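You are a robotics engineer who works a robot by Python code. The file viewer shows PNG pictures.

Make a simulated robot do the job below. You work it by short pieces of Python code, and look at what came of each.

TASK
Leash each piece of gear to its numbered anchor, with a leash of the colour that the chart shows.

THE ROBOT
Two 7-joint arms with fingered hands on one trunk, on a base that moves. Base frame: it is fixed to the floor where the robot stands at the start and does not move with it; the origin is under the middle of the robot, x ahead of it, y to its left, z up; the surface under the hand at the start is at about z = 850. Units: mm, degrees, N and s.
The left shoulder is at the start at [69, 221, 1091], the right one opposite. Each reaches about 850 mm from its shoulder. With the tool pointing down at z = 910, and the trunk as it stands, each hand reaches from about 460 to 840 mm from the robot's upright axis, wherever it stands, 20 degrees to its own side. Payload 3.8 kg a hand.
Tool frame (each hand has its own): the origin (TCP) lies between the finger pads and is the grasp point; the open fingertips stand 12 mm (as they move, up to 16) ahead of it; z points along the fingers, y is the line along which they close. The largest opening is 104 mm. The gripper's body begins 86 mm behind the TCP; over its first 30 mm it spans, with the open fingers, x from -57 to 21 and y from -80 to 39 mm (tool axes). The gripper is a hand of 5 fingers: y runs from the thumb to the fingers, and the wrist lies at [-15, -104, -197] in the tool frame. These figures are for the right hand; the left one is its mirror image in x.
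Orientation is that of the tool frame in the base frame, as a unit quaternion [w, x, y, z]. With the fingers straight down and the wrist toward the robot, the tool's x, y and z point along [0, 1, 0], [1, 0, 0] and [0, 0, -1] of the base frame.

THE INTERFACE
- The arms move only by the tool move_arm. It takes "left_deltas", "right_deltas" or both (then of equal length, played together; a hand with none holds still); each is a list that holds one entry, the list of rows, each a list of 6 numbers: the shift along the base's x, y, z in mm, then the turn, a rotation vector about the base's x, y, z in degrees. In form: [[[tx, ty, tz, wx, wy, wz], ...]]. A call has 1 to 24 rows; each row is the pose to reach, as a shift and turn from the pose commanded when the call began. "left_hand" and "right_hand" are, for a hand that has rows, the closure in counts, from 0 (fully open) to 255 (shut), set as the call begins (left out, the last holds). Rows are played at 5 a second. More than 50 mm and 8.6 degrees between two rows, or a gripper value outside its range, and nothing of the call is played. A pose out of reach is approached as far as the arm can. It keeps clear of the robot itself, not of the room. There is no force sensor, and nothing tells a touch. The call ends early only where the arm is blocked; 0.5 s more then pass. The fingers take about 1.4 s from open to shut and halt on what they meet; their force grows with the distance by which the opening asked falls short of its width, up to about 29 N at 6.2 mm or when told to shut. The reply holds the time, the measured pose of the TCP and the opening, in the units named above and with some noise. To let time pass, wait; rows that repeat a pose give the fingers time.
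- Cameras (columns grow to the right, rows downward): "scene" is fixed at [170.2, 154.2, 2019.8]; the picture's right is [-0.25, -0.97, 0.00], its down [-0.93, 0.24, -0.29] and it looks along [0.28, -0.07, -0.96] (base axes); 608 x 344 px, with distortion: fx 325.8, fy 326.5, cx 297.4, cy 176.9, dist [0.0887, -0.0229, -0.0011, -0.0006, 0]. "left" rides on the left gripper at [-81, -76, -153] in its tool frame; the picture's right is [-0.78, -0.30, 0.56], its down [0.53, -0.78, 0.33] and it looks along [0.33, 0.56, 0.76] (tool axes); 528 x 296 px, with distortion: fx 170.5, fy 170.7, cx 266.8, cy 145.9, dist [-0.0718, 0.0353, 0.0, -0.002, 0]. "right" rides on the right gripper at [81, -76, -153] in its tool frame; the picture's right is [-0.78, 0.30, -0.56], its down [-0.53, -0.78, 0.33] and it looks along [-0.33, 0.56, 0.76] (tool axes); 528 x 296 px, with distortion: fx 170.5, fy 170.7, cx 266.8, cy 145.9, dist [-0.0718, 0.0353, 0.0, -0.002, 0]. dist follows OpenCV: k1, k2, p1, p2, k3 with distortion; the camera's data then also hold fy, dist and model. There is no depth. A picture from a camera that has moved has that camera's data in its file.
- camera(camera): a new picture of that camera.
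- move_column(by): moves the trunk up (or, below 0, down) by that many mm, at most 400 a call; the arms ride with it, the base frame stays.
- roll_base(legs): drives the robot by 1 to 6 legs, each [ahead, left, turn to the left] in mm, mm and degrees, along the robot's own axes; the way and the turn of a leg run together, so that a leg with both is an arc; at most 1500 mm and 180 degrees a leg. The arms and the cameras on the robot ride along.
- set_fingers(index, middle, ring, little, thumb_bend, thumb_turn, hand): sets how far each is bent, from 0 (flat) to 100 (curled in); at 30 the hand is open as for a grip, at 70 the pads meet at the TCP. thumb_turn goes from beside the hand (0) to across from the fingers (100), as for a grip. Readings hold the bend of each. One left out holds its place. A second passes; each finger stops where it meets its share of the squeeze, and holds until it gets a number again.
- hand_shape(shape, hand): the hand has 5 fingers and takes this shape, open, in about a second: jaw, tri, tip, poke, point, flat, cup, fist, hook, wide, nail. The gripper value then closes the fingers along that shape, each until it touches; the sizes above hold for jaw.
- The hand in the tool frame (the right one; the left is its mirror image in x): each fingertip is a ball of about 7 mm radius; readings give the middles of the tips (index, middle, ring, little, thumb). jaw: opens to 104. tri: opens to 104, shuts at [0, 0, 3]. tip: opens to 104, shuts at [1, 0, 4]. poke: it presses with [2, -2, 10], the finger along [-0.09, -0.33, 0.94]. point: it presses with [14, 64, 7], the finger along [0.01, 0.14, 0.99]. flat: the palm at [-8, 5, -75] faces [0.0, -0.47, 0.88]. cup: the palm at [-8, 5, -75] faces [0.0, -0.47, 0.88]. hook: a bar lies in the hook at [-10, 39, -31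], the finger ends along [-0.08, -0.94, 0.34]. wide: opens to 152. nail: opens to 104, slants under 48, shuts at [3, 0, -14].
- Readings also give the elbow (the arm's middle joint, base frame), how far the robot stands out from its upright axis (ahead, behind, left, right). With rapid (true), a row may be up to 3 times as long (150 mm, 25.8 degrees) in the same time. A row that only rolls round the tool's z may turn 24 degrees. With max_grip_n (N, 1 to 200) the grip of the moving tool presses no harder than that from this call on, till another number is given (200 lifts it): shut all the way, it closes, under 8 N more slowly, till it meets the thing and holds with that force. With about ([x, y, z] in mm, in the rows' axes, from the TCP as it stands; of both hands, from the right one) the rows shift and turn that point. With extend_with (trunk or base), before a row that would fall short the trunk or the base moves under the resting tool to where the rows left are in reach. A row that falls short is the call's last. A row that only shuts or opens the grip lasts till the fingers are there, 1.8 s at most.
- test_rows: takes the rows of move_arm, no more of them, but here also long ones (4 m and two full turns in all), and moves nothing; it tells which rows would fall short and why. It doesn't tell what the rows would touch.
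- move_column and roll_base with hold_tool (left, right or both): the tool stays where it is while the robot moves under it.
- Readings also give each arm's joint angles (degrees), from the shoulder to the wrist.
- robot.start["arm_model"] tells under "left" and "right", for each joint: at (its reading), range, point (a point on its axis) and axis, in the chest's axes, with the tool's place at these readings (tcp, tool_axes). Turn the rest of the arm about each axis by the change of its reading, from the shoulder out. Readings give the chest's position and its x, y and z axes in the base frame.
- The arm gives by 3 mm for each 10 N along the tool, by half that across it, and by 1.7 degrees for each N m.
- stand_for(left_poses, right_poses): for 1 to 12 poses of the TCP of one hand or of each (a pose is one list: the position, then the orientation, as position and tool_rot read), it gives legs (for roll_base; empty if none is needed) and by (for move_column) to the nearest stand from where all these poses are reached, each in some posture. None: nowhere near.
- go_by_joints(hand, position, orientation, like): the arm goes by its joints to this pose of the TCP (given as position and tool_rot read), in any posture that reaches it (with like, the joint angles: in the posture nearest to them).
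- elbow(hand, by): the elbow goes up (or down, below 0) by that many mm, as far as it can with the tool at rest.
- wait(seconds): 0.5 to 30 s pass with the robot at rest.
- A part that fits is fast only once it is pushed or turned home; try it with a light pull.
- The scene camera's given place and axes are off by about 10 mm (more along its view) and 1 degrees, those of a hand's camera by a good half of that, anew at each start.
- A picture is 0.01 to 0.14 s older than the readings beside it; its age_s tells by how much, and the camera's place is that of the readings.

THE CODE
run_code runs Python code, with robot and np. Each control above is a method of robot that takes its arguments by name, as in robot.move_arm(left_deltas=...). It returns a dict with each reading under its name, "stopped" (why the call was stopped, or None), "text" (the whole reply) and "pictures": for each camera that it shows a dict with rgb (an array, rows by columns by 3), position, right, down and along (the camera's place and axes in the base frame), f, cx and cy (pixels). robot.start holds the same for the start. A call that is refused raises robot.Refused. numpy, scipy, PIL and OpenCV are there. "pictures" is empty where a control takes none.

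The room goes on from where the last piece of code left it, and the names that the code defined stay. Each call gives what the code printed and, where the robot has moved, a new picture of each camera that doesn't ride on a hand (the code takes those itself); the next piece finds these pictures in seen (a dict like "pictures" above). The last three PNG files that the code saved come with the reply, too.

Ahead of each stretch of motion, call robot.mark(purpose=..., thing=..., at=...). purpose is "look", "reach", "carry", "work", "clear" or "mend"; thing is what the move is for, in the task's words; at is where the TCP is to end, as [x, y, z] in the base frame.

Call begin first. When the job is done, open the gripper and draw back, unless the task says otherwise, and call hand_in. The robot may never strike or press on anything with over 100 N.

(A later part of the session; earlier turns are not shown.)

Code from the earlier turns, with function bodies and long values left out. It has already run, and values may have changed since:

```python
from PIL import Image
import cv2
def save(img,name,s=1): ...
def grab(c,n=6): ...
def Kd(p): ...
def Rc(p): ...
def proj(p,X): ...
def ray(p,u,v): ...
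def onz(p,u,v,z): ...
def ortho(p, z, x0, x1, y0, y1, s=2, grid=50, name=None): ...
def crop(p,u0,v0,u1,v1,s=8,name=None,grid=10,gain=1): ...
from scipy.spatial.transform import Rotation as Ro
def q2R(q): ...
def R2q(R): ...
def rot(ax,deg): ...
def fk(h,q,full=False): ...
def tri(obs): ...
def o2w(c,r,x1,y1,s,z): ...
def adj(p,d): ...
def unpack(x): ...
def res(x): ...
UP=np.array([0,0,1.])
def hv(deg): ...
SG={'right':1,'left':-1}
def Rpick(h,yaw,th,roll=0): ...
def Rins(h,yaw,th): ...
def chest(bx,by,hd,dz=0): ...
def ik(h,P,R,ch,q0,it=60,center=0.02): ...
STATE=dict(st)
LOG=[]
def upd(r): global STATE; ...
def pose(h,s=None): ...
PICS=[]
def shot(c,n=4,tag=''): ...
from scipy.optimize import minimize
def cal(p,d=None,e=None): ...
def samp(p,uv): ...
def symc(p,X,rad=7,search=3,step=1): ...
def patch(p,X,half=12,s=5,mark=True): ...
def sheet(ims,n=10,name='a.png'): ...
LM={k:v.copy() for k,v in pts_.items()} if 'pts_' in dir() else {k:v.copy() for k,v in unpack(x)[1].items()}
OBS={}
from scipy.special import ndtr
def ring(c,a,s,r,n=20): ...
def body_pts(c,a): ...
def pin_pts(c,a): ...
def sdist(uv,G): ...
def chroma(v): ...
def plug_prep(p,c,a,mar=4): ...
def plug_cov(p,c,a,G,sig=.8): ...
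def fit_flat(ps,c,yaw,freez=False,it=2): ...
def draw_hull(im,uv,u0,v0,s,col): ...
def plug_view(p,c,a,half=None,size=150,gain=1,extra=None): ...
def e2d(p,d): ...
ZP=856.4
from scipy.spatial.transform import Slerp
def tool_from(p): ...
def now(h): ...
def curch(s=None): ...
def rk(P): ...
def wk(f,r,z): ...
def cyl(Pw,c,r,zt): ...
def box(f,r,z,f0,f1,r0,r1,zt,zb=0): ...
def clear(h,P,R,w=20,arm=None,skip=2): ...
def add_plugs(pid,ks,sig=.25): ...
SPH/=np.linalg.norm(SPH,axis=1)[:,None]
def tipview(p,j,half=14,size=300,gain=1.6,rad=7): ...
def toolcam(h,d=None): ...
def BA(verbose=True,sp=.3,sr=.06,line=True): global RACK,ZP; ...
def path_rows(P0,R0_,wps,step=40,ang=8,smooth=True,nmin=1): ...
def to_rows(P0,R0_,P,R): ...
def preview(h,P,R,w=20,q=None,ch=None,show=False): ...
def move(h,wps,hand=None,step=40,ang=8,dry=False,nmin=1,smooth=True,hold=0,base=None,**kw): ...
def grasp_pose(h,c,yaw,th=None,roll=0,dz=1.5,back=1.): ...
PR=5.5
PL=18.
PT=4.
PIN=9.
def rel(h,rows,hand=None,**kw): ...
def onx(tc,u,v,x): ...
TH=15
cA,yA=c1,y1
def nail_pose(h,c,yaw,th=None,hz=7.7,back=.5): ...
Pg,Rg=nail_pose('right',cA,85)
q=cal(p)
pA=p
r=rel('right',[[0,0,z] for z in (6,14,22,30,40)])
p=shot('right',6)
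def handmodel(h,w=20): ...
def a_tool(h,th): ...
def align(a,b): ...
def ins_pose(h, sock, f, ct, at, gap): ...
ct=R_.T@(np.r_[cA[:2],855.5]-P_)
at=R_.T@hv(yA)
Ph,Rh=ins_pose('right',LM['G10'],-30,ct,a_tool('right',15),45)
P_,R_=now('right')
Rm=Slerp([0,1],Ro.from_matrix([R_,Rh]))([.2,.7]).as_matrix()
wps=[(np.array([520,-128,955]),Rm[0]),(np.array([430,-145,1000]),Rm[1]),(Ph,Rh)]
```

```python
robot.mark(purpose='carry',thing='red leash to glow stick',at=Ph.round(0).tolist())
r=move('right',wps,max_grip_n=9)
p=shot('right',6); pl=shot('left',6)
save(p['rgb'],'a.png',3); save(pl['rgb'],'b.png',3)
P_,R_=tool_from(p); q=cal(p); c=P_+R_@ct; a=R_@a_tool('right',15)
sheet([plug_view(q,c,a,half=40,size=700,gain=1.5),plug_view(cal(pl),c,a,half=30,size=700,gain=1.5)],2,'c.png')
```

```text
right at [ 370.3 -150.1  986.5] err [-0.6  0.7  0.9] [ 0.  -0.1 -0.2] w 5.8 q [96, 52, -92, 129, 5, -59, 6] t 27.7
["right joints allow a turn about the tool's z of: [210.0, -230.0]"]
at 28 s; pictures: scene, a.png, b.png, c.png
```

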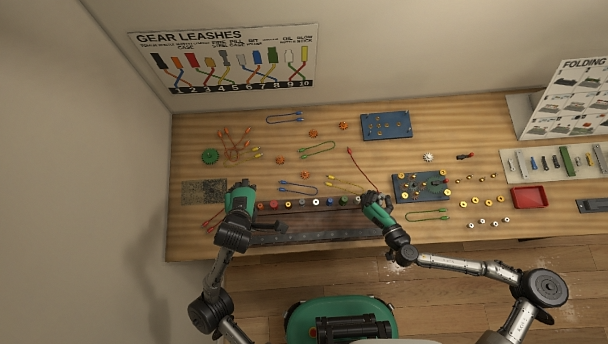

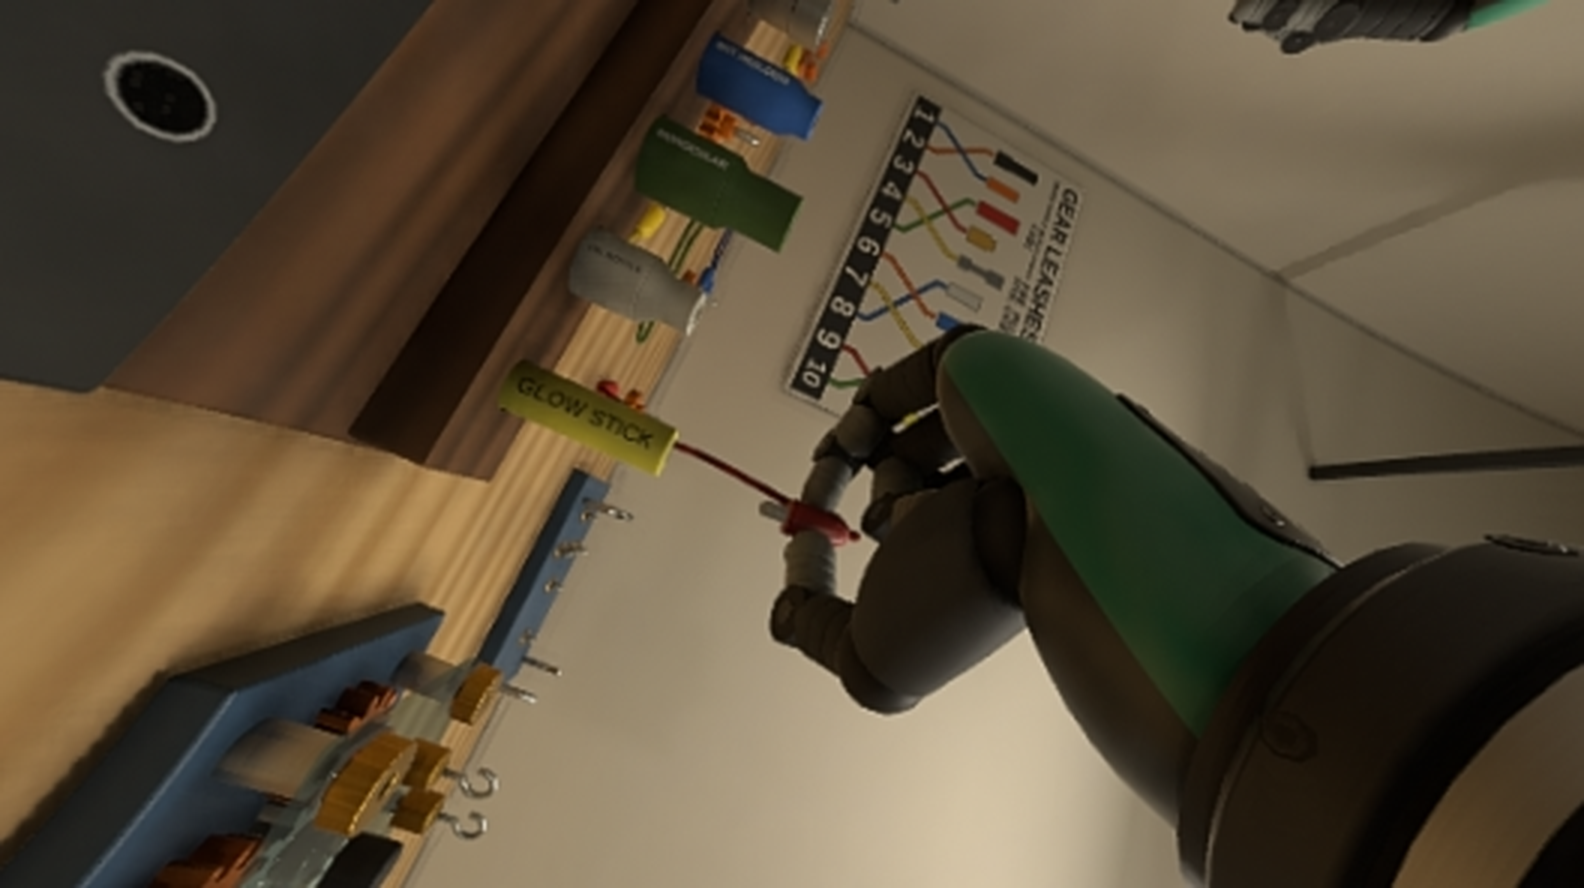

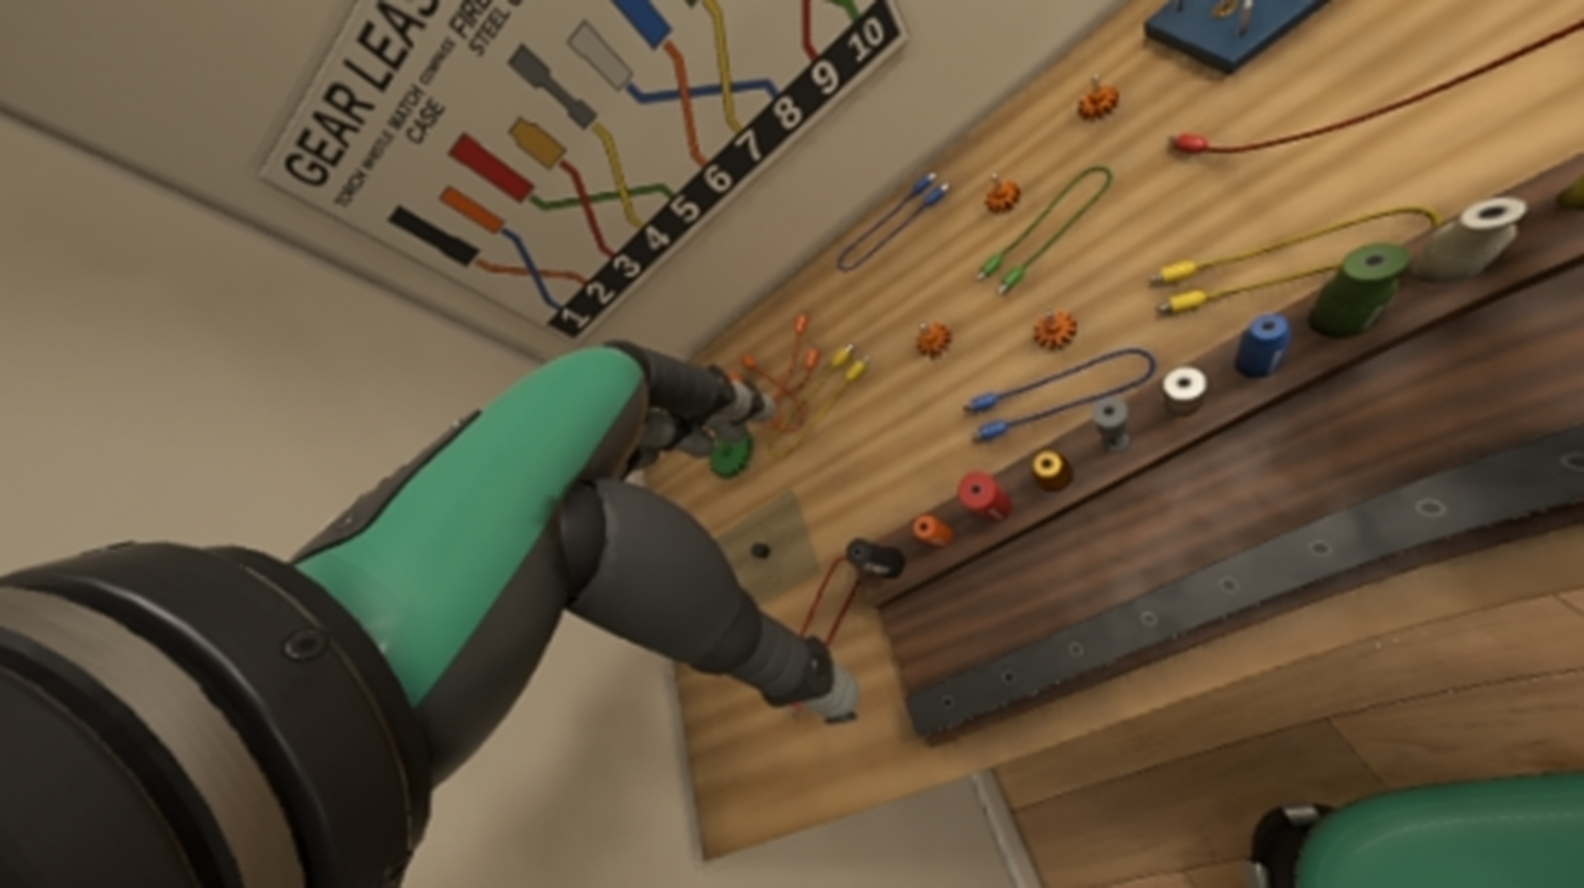

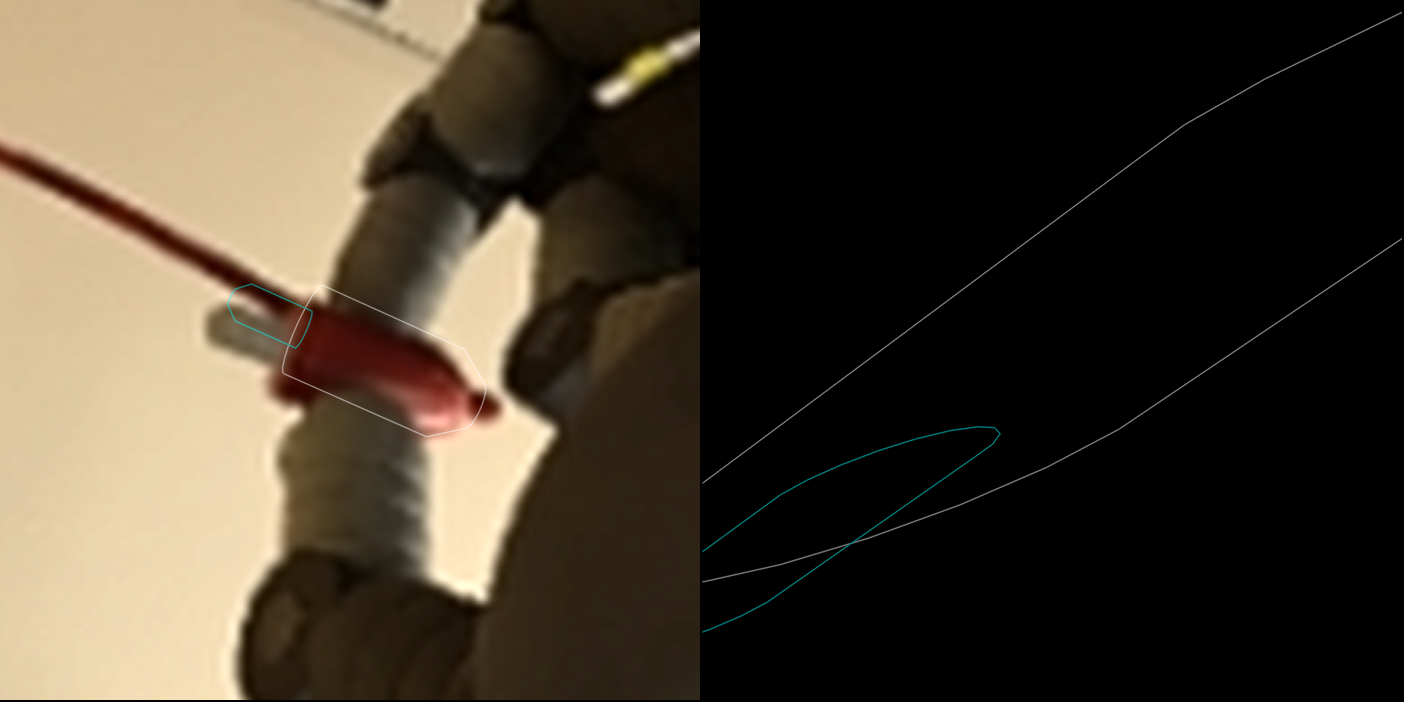

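```python
pH=p; pLift=PICS[p['id']-1]
sheet([crop(pLift,245,150,295,200,16,gain=1.8,grid=5),crop(pH,245,150,295,200,16,gain=1.8,grid=5)],2,'a.png')
q=cal(pH)
uv,c_,Xn=symc(q,LM['A10'],5.5,2,.5); print(Xn-LM['A10'],c_)
def circ(c,r,n=40): t=np.linspace(0,2*np.pi,n); return c+r*np.stack([np.cos(t),np.sin(t),0*t],-1)
def overlay(q,u0,v0,u1,v1,s,shapes,gain=1.4,grid=10):
    im=crop(q,u0,v0,u1,v1,s,gain=gain,grid=grid)
    for W,col in shapes:
        uv=proj(q,W); cv2.polylines(im,[np.round((uv-[u0,v0])*s*8).astype(np.int32)],False,col,1,cv2.LINE_AA,3)
    return im
TOPR={1:9.5,2:8,3:13,4:9,5:10,6:11,7:7.5,8:11,9:8,10:9}
sh=[(circ(LM['G%d'%i],TOPR[i]),(0,255,255)) for i in range(6,11)]+[(circ(LM['A10'],4.2),(0,255,255))]+[(np.array([LM['G%d'%i]-[0,0,50],LM['G%d'%i]+[0,0,20]]),(255,0,255)) for i in range(6,11)]
Image.fromarray(overlay(q,20,0,300,180,6,sh)).save('b.png')
print(pH['state']['right_fingertips'])
```

```text
[3.388 1.147 0.   ] 0.00811858707247195
[[3.9, 9.1, -13.3], [-9.7, -3.5, -56.0], [-25.0, -5.2, -62.6], [-35.8, -7.2, -69.3], [1.9, -12.9, -14.6]]
at 28 s; pictures: a.png, b.png
```

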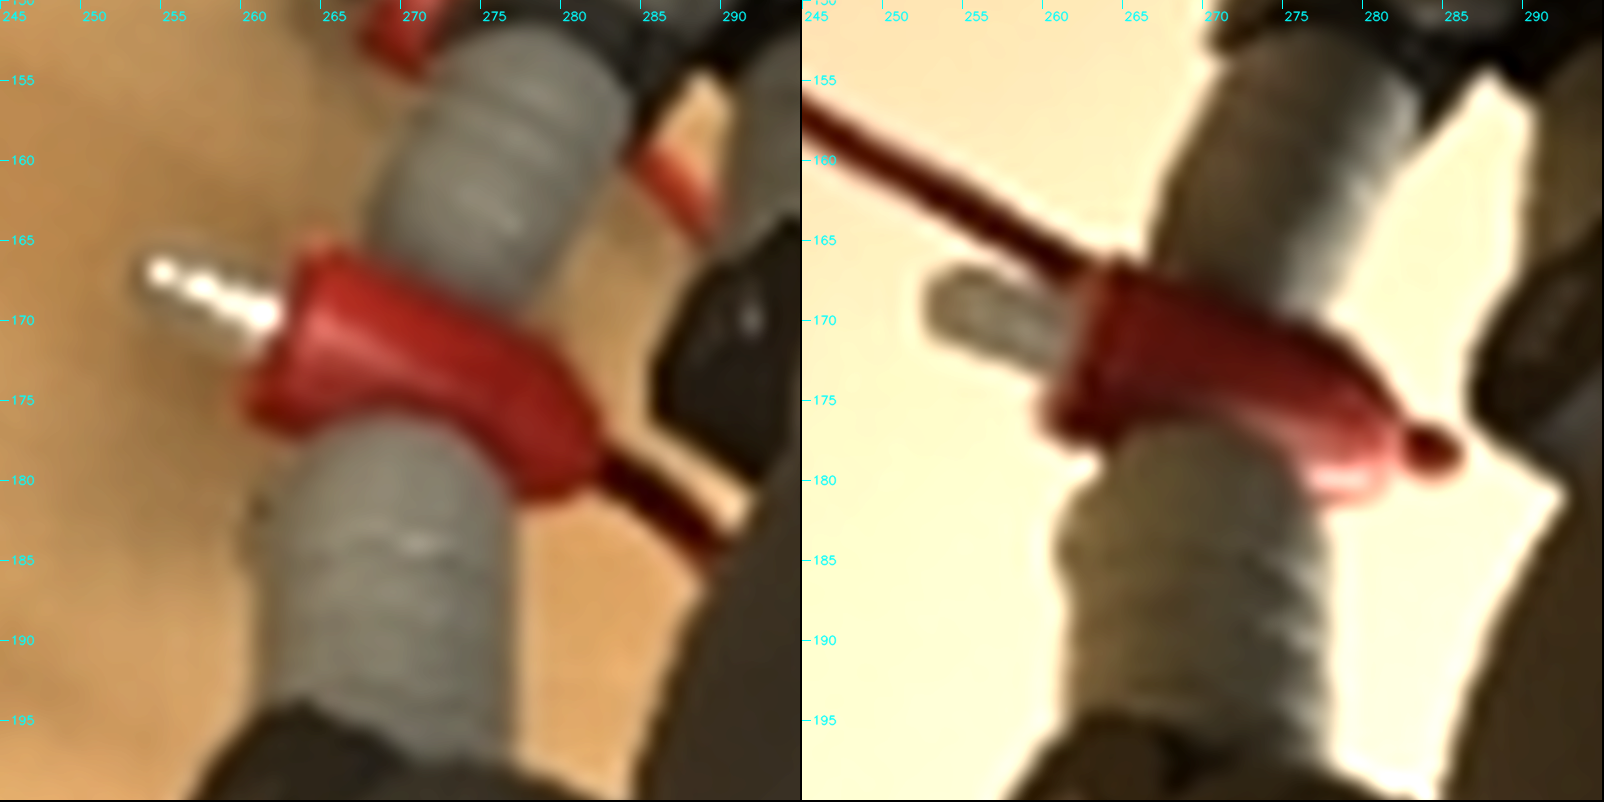

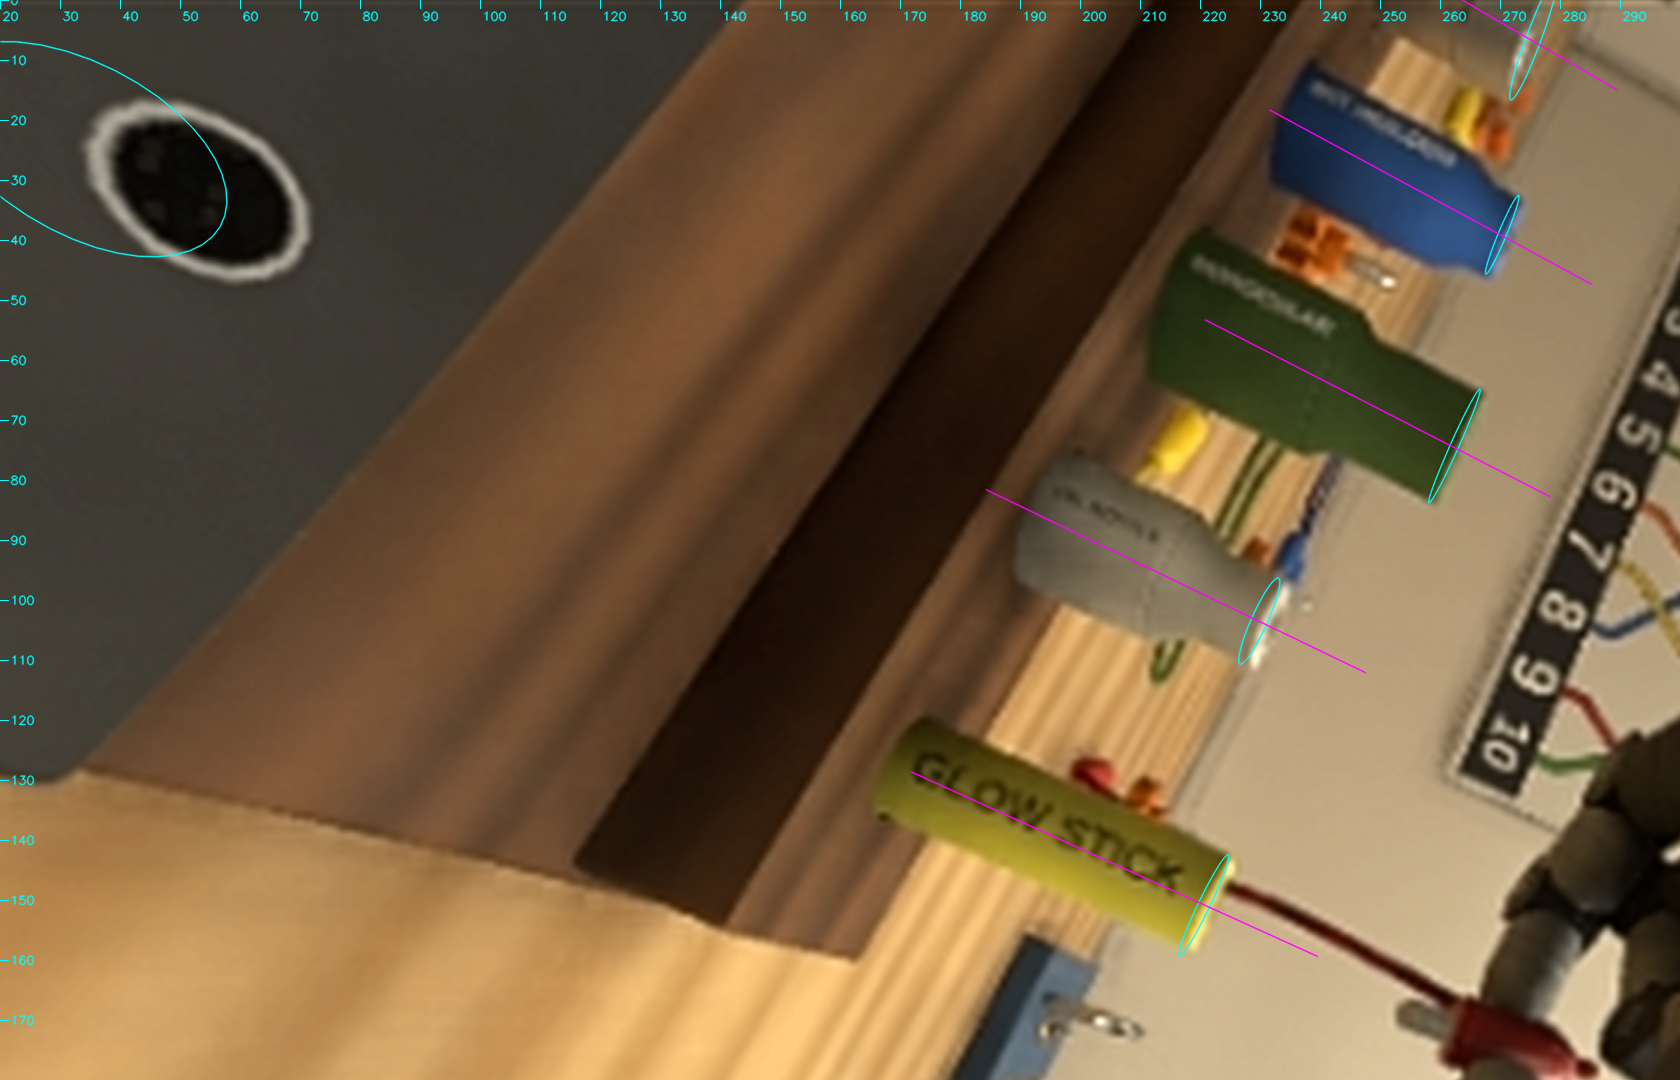

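```python
pid=pH['id']
uv,c_,Xn=symc(q,Xn,5,1,.5); OBS[(pid,'A10')]=(uv,.6)
for k,uv in {'G10':(221.8,150.7),'G9':(231.4,104.3),'G8':(262.8,74.3),'G7':(271,39.7)}.items(): OBS[(pid,k)]=(np.array(uv),.3)
BA()
q=cal(pH); ims=[]
for i in (10,9,8,7):
    m=proj(q,LM['G%d'%i]); ims.append(overlay(q,m[0]-14,m[1]-14,m[0]+14.001,m[1]+14.001,13,[(circ(LM['G%d'%i],TOPR[i]),(0,255,255))],grid=0,gain=1.2))
m=proj(q,LM['A10']); ims.append(overlay(q,m[0]-26,m[1]-26,m[0]+26.001,m[1]+26.001,7,[(circ(LM['A10'],rr),(0,255,255)) for rr in (3,3.8)],grid=0))
sheet(ims,5)
```

```text
scene [ 6.547  2.217 11.904 -0.229  0.933 -0.011] sd [3.24 2.76 1.29 0.14 0.16 0.08]
left [ 7.343  1.086 -7.35   0.233  0.061  0.027] sd [0.54 0.57 0.64 0.09 0.1  0.08]
right [ 1.219  1.958  4.658  0.191  0.121 -0.572] sd [0.36 0.38 0.48 0.08 0.07 0.07]
ZP 856.87 0.54 rack [438.024 280.036  10.342  47.864 109.793 882.485] [0.51 0.47 0.07 0.05 0.15 0.52]
rms {0: 0.22, 1: 0.13, 2: 0.18, 3: 0.16, 4: 0.14, 6: 0.16, 8: 0.11, 18: 0.3}
bad []
Gz [937.6, 917.8, 931.6, 908.0, 935.7, 914.1, 926.9, 936.9, 921.2, 933.7]
EP max [0.231 0.232 0.275 0.034 0.072 0.067] tips [[0.0, -0.0], [0.4, -0.2], [0.1, -0.0], [0.8, -0.3]]
at 28 s; pictures: a.png
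```

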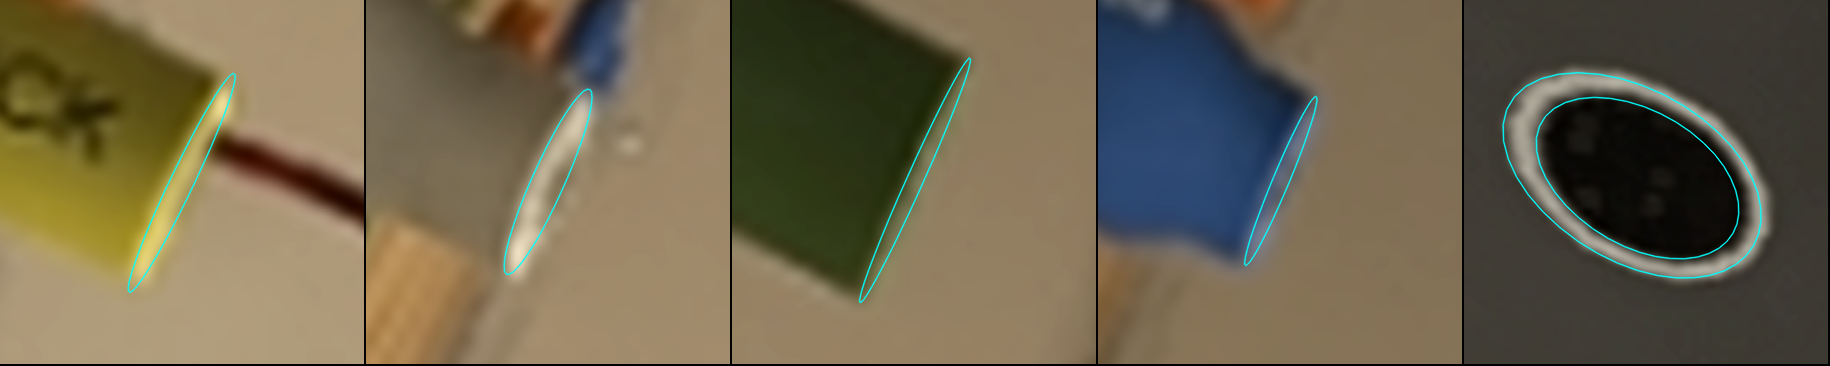

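```python
PINR=2.2
def contour(tc,c,a,h):
    los=c-tc['position']; los/=np.linalg.norm(los); l=np.cross(los,a); l/=np.linalg.norm(l)
    if l[1]<0: l=-l      # toward index
    m=np.cross(a,l); 
    if m@los>0: m=-m     # toward camera
    W=[];N=[]
    def add(s,r,ns,nr,dm=0): W.append(c+a*s+l*r+m*dm); N.append(a*ns+l*nr)
    for s in np.linspace(11.5,15.5,5):
        add(s,PINR,0,1); add(s,-PINR,0,-1)
    for t in np.radians([-60,-30,0,30,60]): add(PL/2+PIN-PINR+PINR*np.cos(t),PINR*np.sin(t),np.cos(t),np.sin(t))
    sg=1 if los@a<0 else -1
    for r in (3.3,4,4.7,-3.3,-4,-4.7): add(PL/2,r,1,0,-sg*np.sqrt(PR**2-r*r)*.5)
    for s in np.linspace(-8,8,9): add(s,PR,0,1)
    for s in (8,7,-8.5): add(s,-PR,0,-1)
    for t in (.3,.6): add(-PL/2-PT*t,PR-(PR-2.8)*t,-.55,.83); add(-PL/2-PT*t,-(PR-(PR-2.8)*t),-.55,-.83)
    W=np.array(W);N=np.array(N); uv=proj(tc,W); n=proj(tc,W+.5*N)-uv
    return uv,n/np.linalg.norm(n,axis=1)[:,None]
def inhand_model(h,v,th,zc):
    # v: x,y of centre, yaw about the normal; depth fixed by zc
    a0=a_tool(h,th); n=np.cross(a0,[0,1.,0]); a=rot(n,v[2])@a0
    return np.array([v[0],v[1],zc]),a
def fit_hand(p,th=None,zc=-12.6,v0=None,wide=3):
    h=p['cam']; tc=toolcam(h); th=TH if th is None else th
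    im=dict(p); im.pop('fl',None); im['fl']=np.sqrt(p['rgb'].astype(np.float32))*16
    v0=np.array([SG[h]*2.5,-1,0.]) if v0 is None else np.array(v0,float)
    c,a=inhand_model(h,v0,th,zc); m=proj(tc,c)
    G=np.stack(np.meshgrid(np.arange(int(m[0])-17,int(m[0])+18),np.arange(int(m[1])-13,int(m[1])+14)),-1).reshape(-1,2)
    ch=chroma(p['rgb'][G[:,1],G[:,0]]); d=sdist(proj(tc,body_pts(c,a)),G)
    ins=ch[d<-1.5]; sat=np.linalg.norm(ins-[.38,.34,.28],axis=1); fg=np.median(ins[sat>np.median(sat)],0)
    al=np.exp(-(np.linalg.norm(ch-fg,axis=1)/(.55*np.linalg.norm(fg-[.40,.34,.26])))**2)
    def c1(v):
        c,a=inhand_model(h,v,th,zc); cv=ndtr(-sdist(proj(tc,body_pts(c,a)),G)/.7); return -(cv*(al-.25)).sum()
    best=min((c1(v0+[i,j,0]),i,j) for i in np.arange(-wide,wide+.1,1.5) for j in np.arange(-wide,wide+.1,1.5))
    v1=v0+[best[1],best[2],0]
    def c2(v,e=.8):
        c,a=inhand_model(h,v,th,zc); uv,n=contour(tc,c,a,h)
        g=np.linalg.norm(samp(im,uv+e*n)-samp(im,uv-e*n),axis=1)
        return -np.tanh(g/70).sum()+c1(v)*.06+(v[2]/14)**2
    S=[minimize(c2,v1+d,method='Nelder-Mead',options=dict(xatol=.03,fatol=1e-3,initial_simplex=v1+d+np.vstack([np.zeros(3),np.diag([.8,.8,4])]))) for d in ([0,0,0],[0,0,8],[0,0,-8],[1,-1,0],[-1,-1,0],[0,1,0])]
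    s=min(S,key=lambda s:s.fun); c,a=inhand_model(h,s.x,th,zc)
    return c,a,s.x
def hand_view(p,c,a,half=22,size=420,gain=1.5):
    tc=toolcam(p['cam']); tc['rgb']=p['rgb']; m=proj(tc,c+3*a); s=size/2/half; u0,v0=m-half
    im=crop(p,u0,v0,u0+2*half+1e-6,v0+2*half+1e-6,s,grid=0,gain=gain)
    for uv in contour(tc,c,a,p['cam'])[0]: cv2.circle(im,tuple(np.round((uv-[u0,v0])*s).astype(int)),2,(0,255,255),-1)
    return im
cA,yA,e=fit_flat([cal(PICS[11])],np.r_[cA[:2],ZP],85,it=3)
P_,R_=tool_from(pA); print(R_.T@(cA-P_),R_.T@hv(yA))
ims=[]
for pp in (pA,pLift,pH):
    c,a,v=fit_hand(pp); print(c,a,v); ims.append(hand_view(pp,c,a))
sheet(ims,3)
```

```text
[  2.337  -0.065 -13.109] [ 0.966 -0.01   0.259]
[  3.086  -0.937 -12.6  ] [ 0.96  -0.11   0.257] [ 3.086 -0.937 -6.312]
[  3.147  -1.427 -12.6  ] [ 0.963 -0.072  0.258] [ 3.147 -1.427 -4.103]
[  4.114  -2.196 -12.6  ] [ 0.961 -0.098  0.258] [ 4.114 -2.196 -5.643]
at 28 s; pictures: a.png
```

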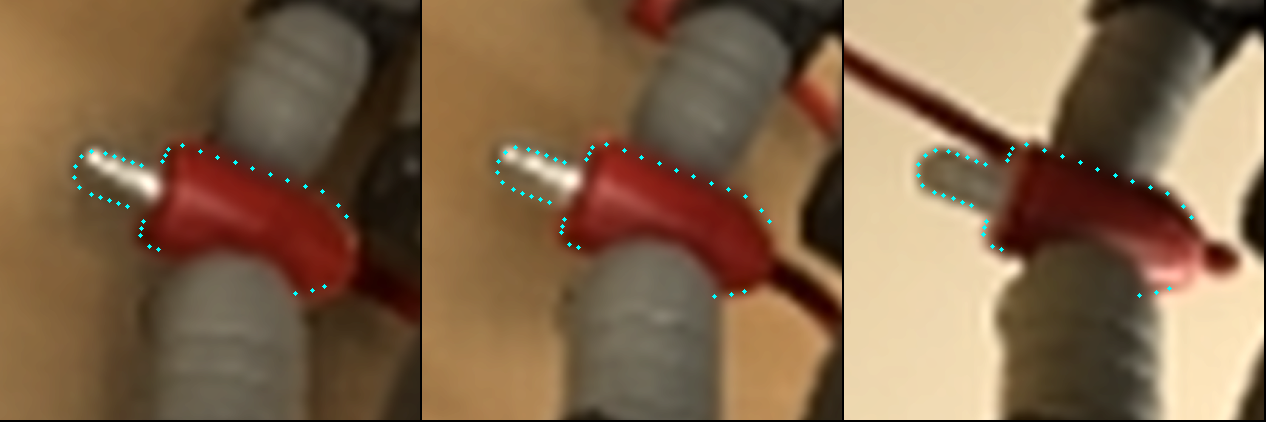

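```python
ct,at,vh=fit_hand(pH)
Pi,Ri=ins_pose('right',LM['G10'],-30,ct,at,PIN+3)
P_,R_=now('right'); print(Pi-P_, clear('right',Pi-UP*12,Ri,11))
r=move('right',[(Pi+UP*12,Ri),(Pi,Ri)],step=10,ang=3)
def check_ins(h,k,n=6,v0=None,th=None,zc=-12.6):
    p=shot(h,n); c,a,v=fit_hand(p,v0=v0,th=th,zc=zc); P_,R_=tool_from(p); q=cal(p)
    tip=P_+R_@(c+a*(PL/2+PIN)); d=tip-LM[k]; los=LM[k]-q['position']; los[2]=0; los/=np.linalg.norm(los); lat=np.cross(UP,los)
    aw=R_@a
    print(k,'fit',v.round(1),'tip-sock: depth %.1f left %.1f up %.1f'%(d@los,d@lat,d[2]),'lean depth %.1f left %.1f'%(np.degrees(aw@los),np.degrees(aw@lat)))
    m=proj(q,P_+R_@(c+a*8)); half=30; s=600/2/half; u0,v0=m-half
    sh=[(circ(LM[k],3.1),(255,255,0))]+([(circ(LM[k],TOPR[int(k[1:])]),(0,255,0))] if k[0]=='G' else [])
    im=overlay(q,u0,v0,u0+2*half+1e-6,v0+2*half+1e-6,s,sh,grid=0,gain=1.5)
    for uv in contour(toolcam(h),c,a,h)[0]: cv2.circle(im,tuple(np.round((uv-[u0,v0])*s).astype(int)),1,(0,255,255),-1)
    return p,c,a,v,im
p,ct,at,vh,im=check_ins('right','G10',v0=vh); sheet([im])
```

```text
[  2.962   1.542 -30.932] [(9.8, 'G10', 10), (18.5, 'G9', 1), (26.5, 'table', 58)]
right at [ 374.4 -149.7  955.5] err [ 1.2 -1.1 -0.1] [ 0.1 -0.   0.2] w 5.8 q [89, 52, -92, 127, -7, -56, 14] t 29.0
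["right joints allow a turn about the tool's z of: [210.0, -230.0]"]
G10 fit [ 4.6 -2.2 -1.2] tip-sock: depth 1.6 left 0.3 up 2.5 lean depth 1.8 left 4.1
at 29 s; pictures: scene, a.png
```

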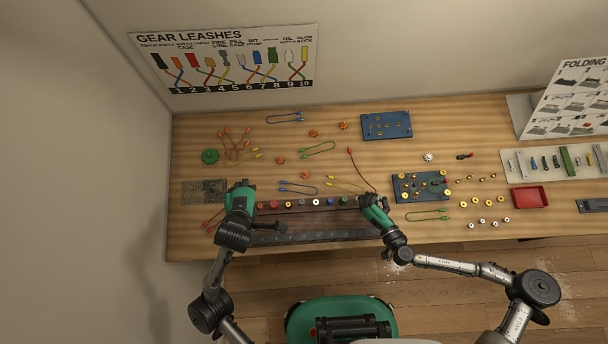

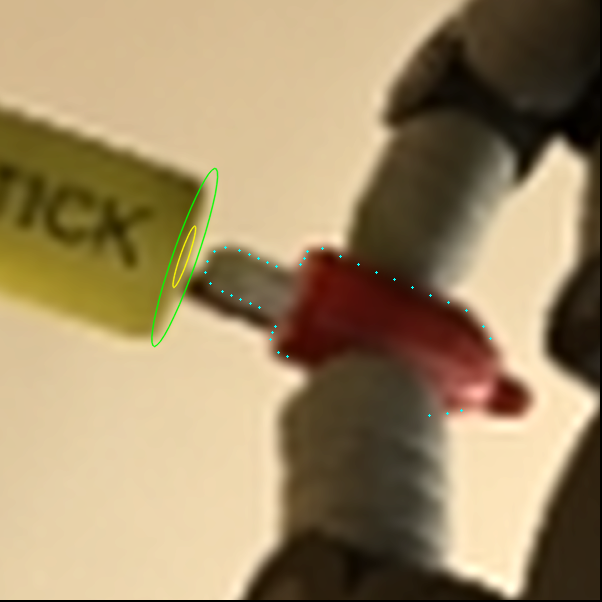

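```python
ct,at,vh=fit_hand(pH); vh=np.array([4.3,-2.1,-4.]); ct,at=inhand_model('right',vh,15,-12.6)
def tip_off(h,k,ct,at):
    P_,R_=now(h); return P_+R_@(ct+at*(PL/2+PIN))-LM[k]
d=tip_off('right','G10',ct,at); print(d)
robot.mark(purpose='work',thing='red leash into glow stick',at=(now('right')[0]-[d[0],d[1],d[2]+9]).round(0).tolist())
r=rel('right',[[-d[0],-d[1],-1],[-d[0],-d[1],-d[2]],[-d[0],-d[1],-d[2]-2],[-d[0],-d[1],-d[2]-4]])
print(tip_off('right','G10',ct,at))
p,c,a,v,im=check_ins('right','G10',v0=vh); sheet([im])
```

```text
[ 1.247 -0.551  2.739]
right at [ 370.9 -149.7  948.9] moved [-3.4 -0.  -6.6] [ 0.  -0.1 -0.1] w 6.1 tips [3.0, 8.4, -13.1] [3.6, -13.3, -14.3] t 30.4
[-2.097 -0.556 -3.908]
G10 fit [ 1.7 -1.7 -6.2] tip-sock: depth -1.7 left -1.5 up -1.4 lean depth -0.2 left -0.4
at 30 s; pictures: scene, a.png
```

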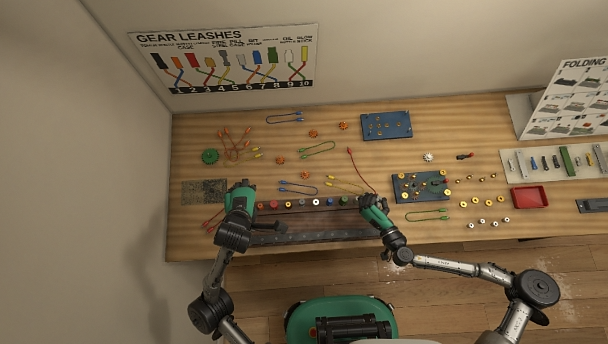

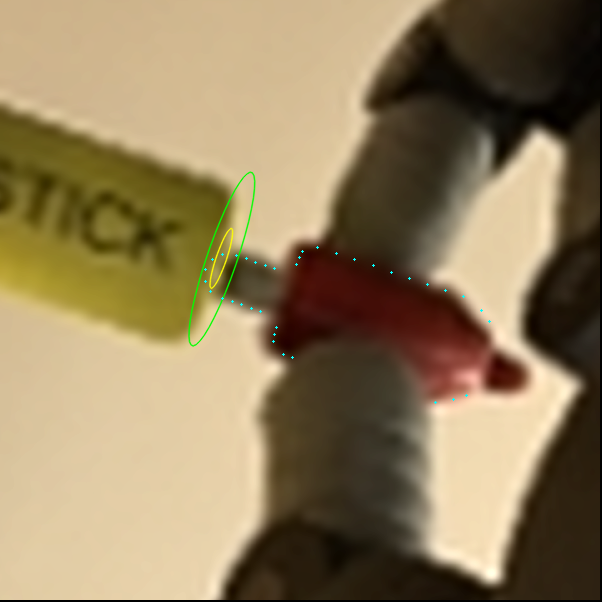

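```python
ims=[]
for pp in (PICS[-2],PICS[-1]):
    q=cal(pp); print(tool_from(pp)[0],pp['state']['right_position'],pp['state']['right_joint angles'])
    for i in (10,9,8,7):
        m=proj(q,LM['G%d'%i]); ims.append(overlay(q,m[0]-16,m[1]-16,m[0]+16.001,m[1]+16.001,11,[(circ(LM['G%d'%i],TOPR[i]),(0,255,255))],grid=0,gain=1.3))
sheet(ims,4)
save(PICS[-1]['rgb'],'b.png',2.5)
```

```text
[ 374.24  -149.651  955.499] [374.6, -148.9, 954.9] [88.8, 52.5, -92.0, 127.3, -7.0, -56.4, 14.1]
[ 370.872 -149.678  948.862] [374.2, -147.8, 947.5] [87.9, 52.4, -92.2, 127.3, -8.3, -56.4, 14.6]
at 30 s; pictures: a.png, b.png
```

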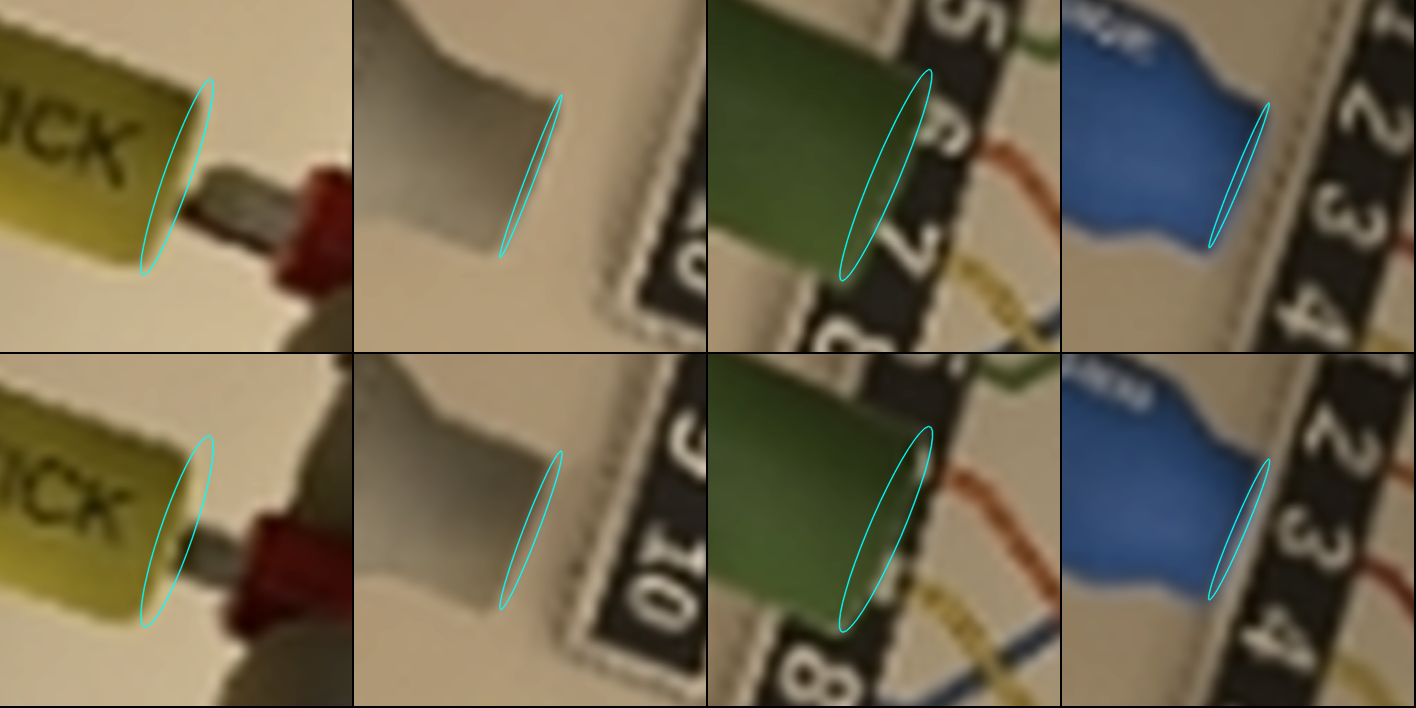

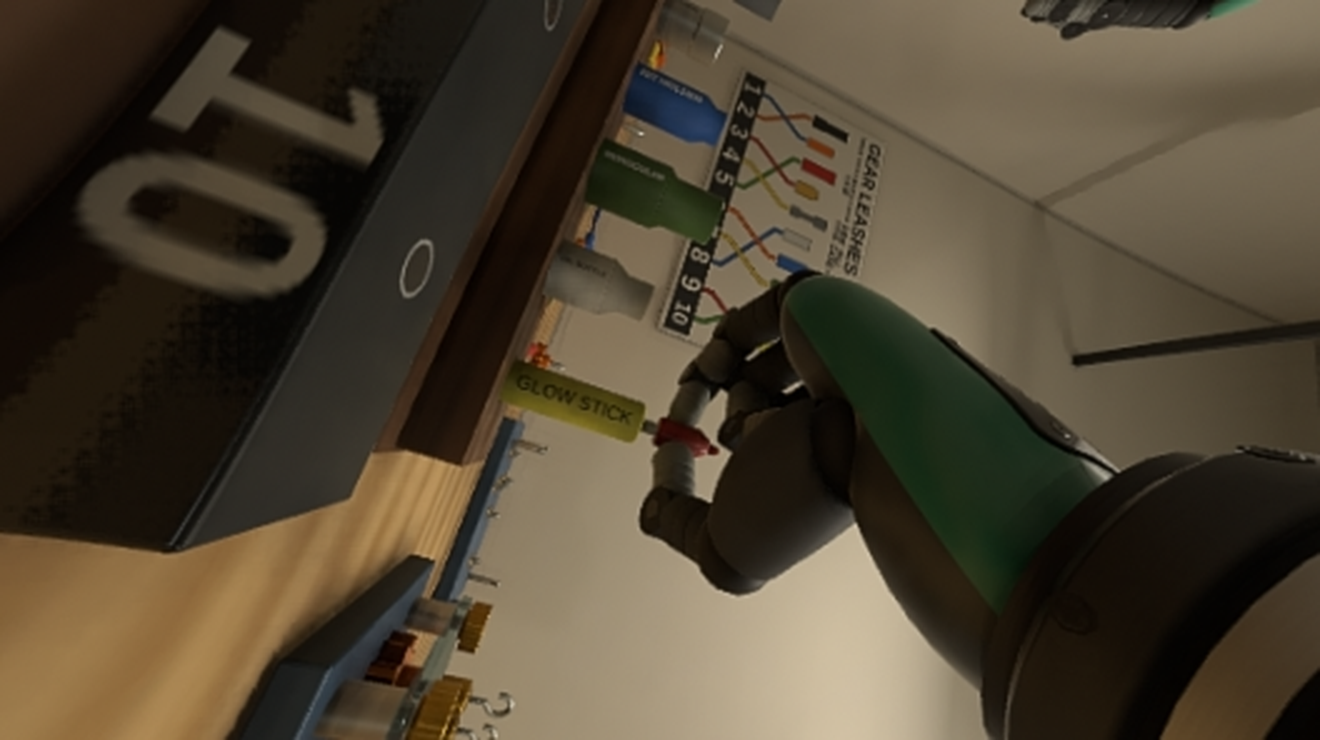

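```python
def fkw(h,s=None):
    s=s or STATE; P_,T=fk(h,s[h+'_joint angles']); c,Cx=curch(s); return Cx@P_+c,Cx@T
for s_ in LOG[-3:]: print(fkw('right',s_)[0],s_['chest position'],s_['right_position'])
pprev=PICS[-1]
r=rel('right',[[0,0,-2],[0,0,-4]])
print(fkw('right')[0])
p=shot('right',6)
sheet([crop(pp,235,140,300,205,10,gain=1.8,grid=5) for pp in (pprev,p)],2)
```

```text
[ 371.237 -149.825  985.619] [-158.8, 32.5, 1099.3] [370.8, -150.5, 985.4]
[ 374.927 -148.613  954.258] [-158.6, 32.6, 1099.3] [374.6, -148.9, 954.9]
[ 372.977 -147.166  948.934] [-159.0, 32.6, 1099.3] [374.2, -147.8, 947.5]
right at [ 371.4 -149.2  946.8] moved [ 0.6  0.4 -2.1] [-0.1 -0.  -0. ] w 6.0 tips [4.4, 8.7, -14.2] [2.1, -13.1, -16.4] t 31.1
[ 372.929 -147.494  946.517]
at 31 s; pictures: scene, a.png
```

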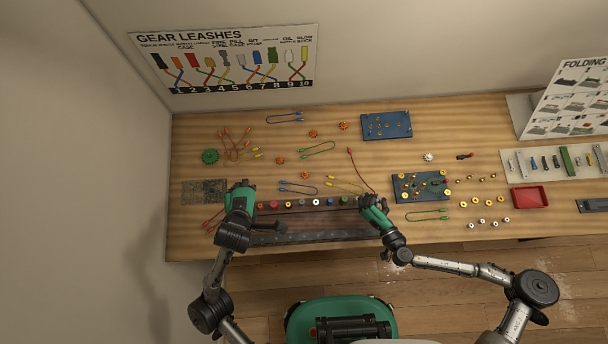

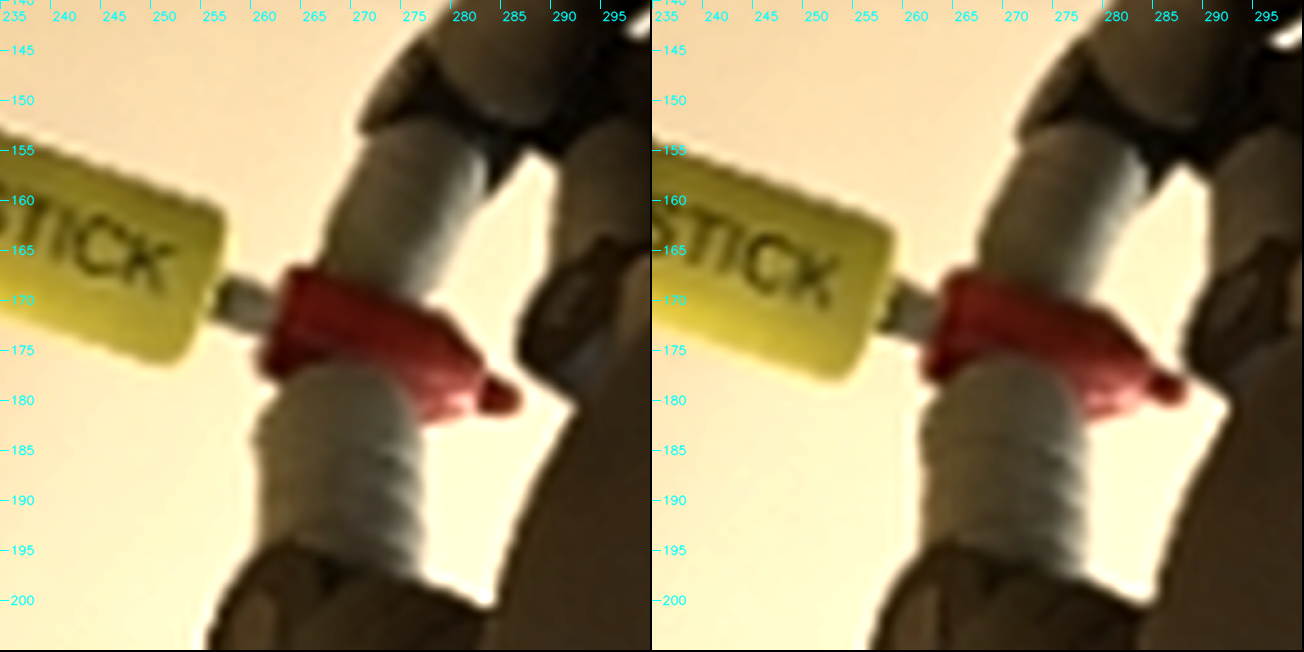

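```python
pprev=PICS[-1]
r=rel('right',[[0,0,0],[0,0,-1.5],[0,0,-3]],max_grip_n=14)
print(fkw('right')[0])
p=shot('right',6)
sheet([crop(pp,235,140,300,205,10,gain=1.8,grid=5) for pp in (pprev,p)],2)
```

```text
right at [ 371.1 -149.1  945.8] moved [-0.3  0.1 -1. ] [ 0.1 -0.1  0. ] w 5.7 tips [4.1, 7.9, -14.4] [2.8, -11.4, -16.3] t 32.1
[ 371.641 -146.502  945.702]
at 32 s; pictures: scene, a.png
```

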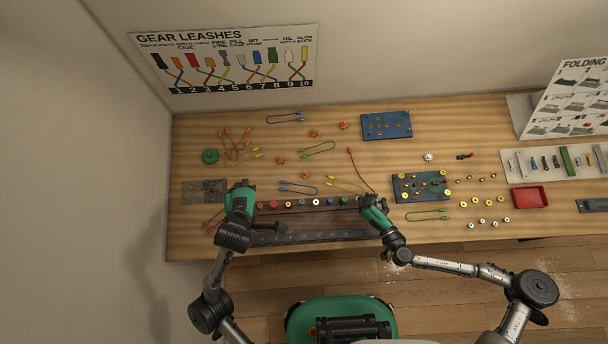

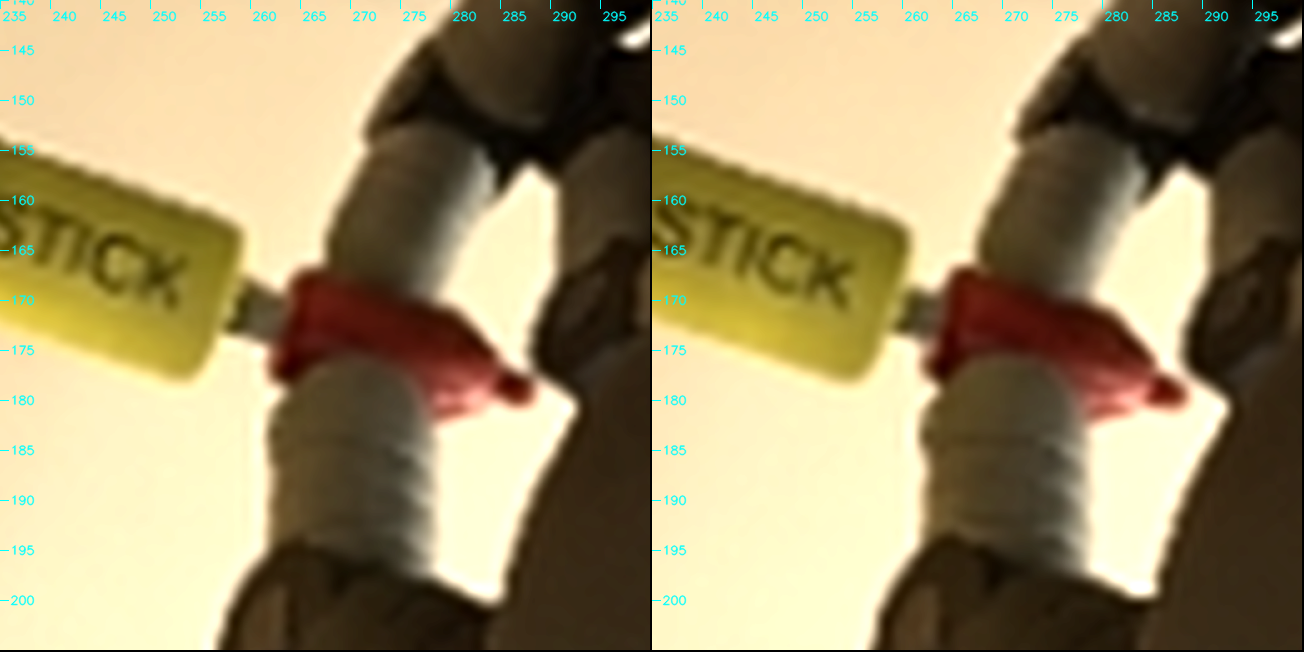

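```python
pprev=PICS[-1]
r=rel('right',[[0,0,-1.5],[0,0,-3]])
print(fkw('right')[0])
p=shot('right',6)
sheet([crop(pp,235,140,300,205,10,gain=1.8,grid=5) for pp in (pprev,p)],2)
```

```text
right at [ 371.6 -149.   943.4] moved [ 0.4  0.1 -2.4] [ 0.  -0.   0.1] w 5.7 tips [4.1, 7.9, -14.4] [1.1, -11.7, -16.2] t 32.8
[ 373.459 -147.244  943.516]
at 33 s; pictures: scene, a.png
```

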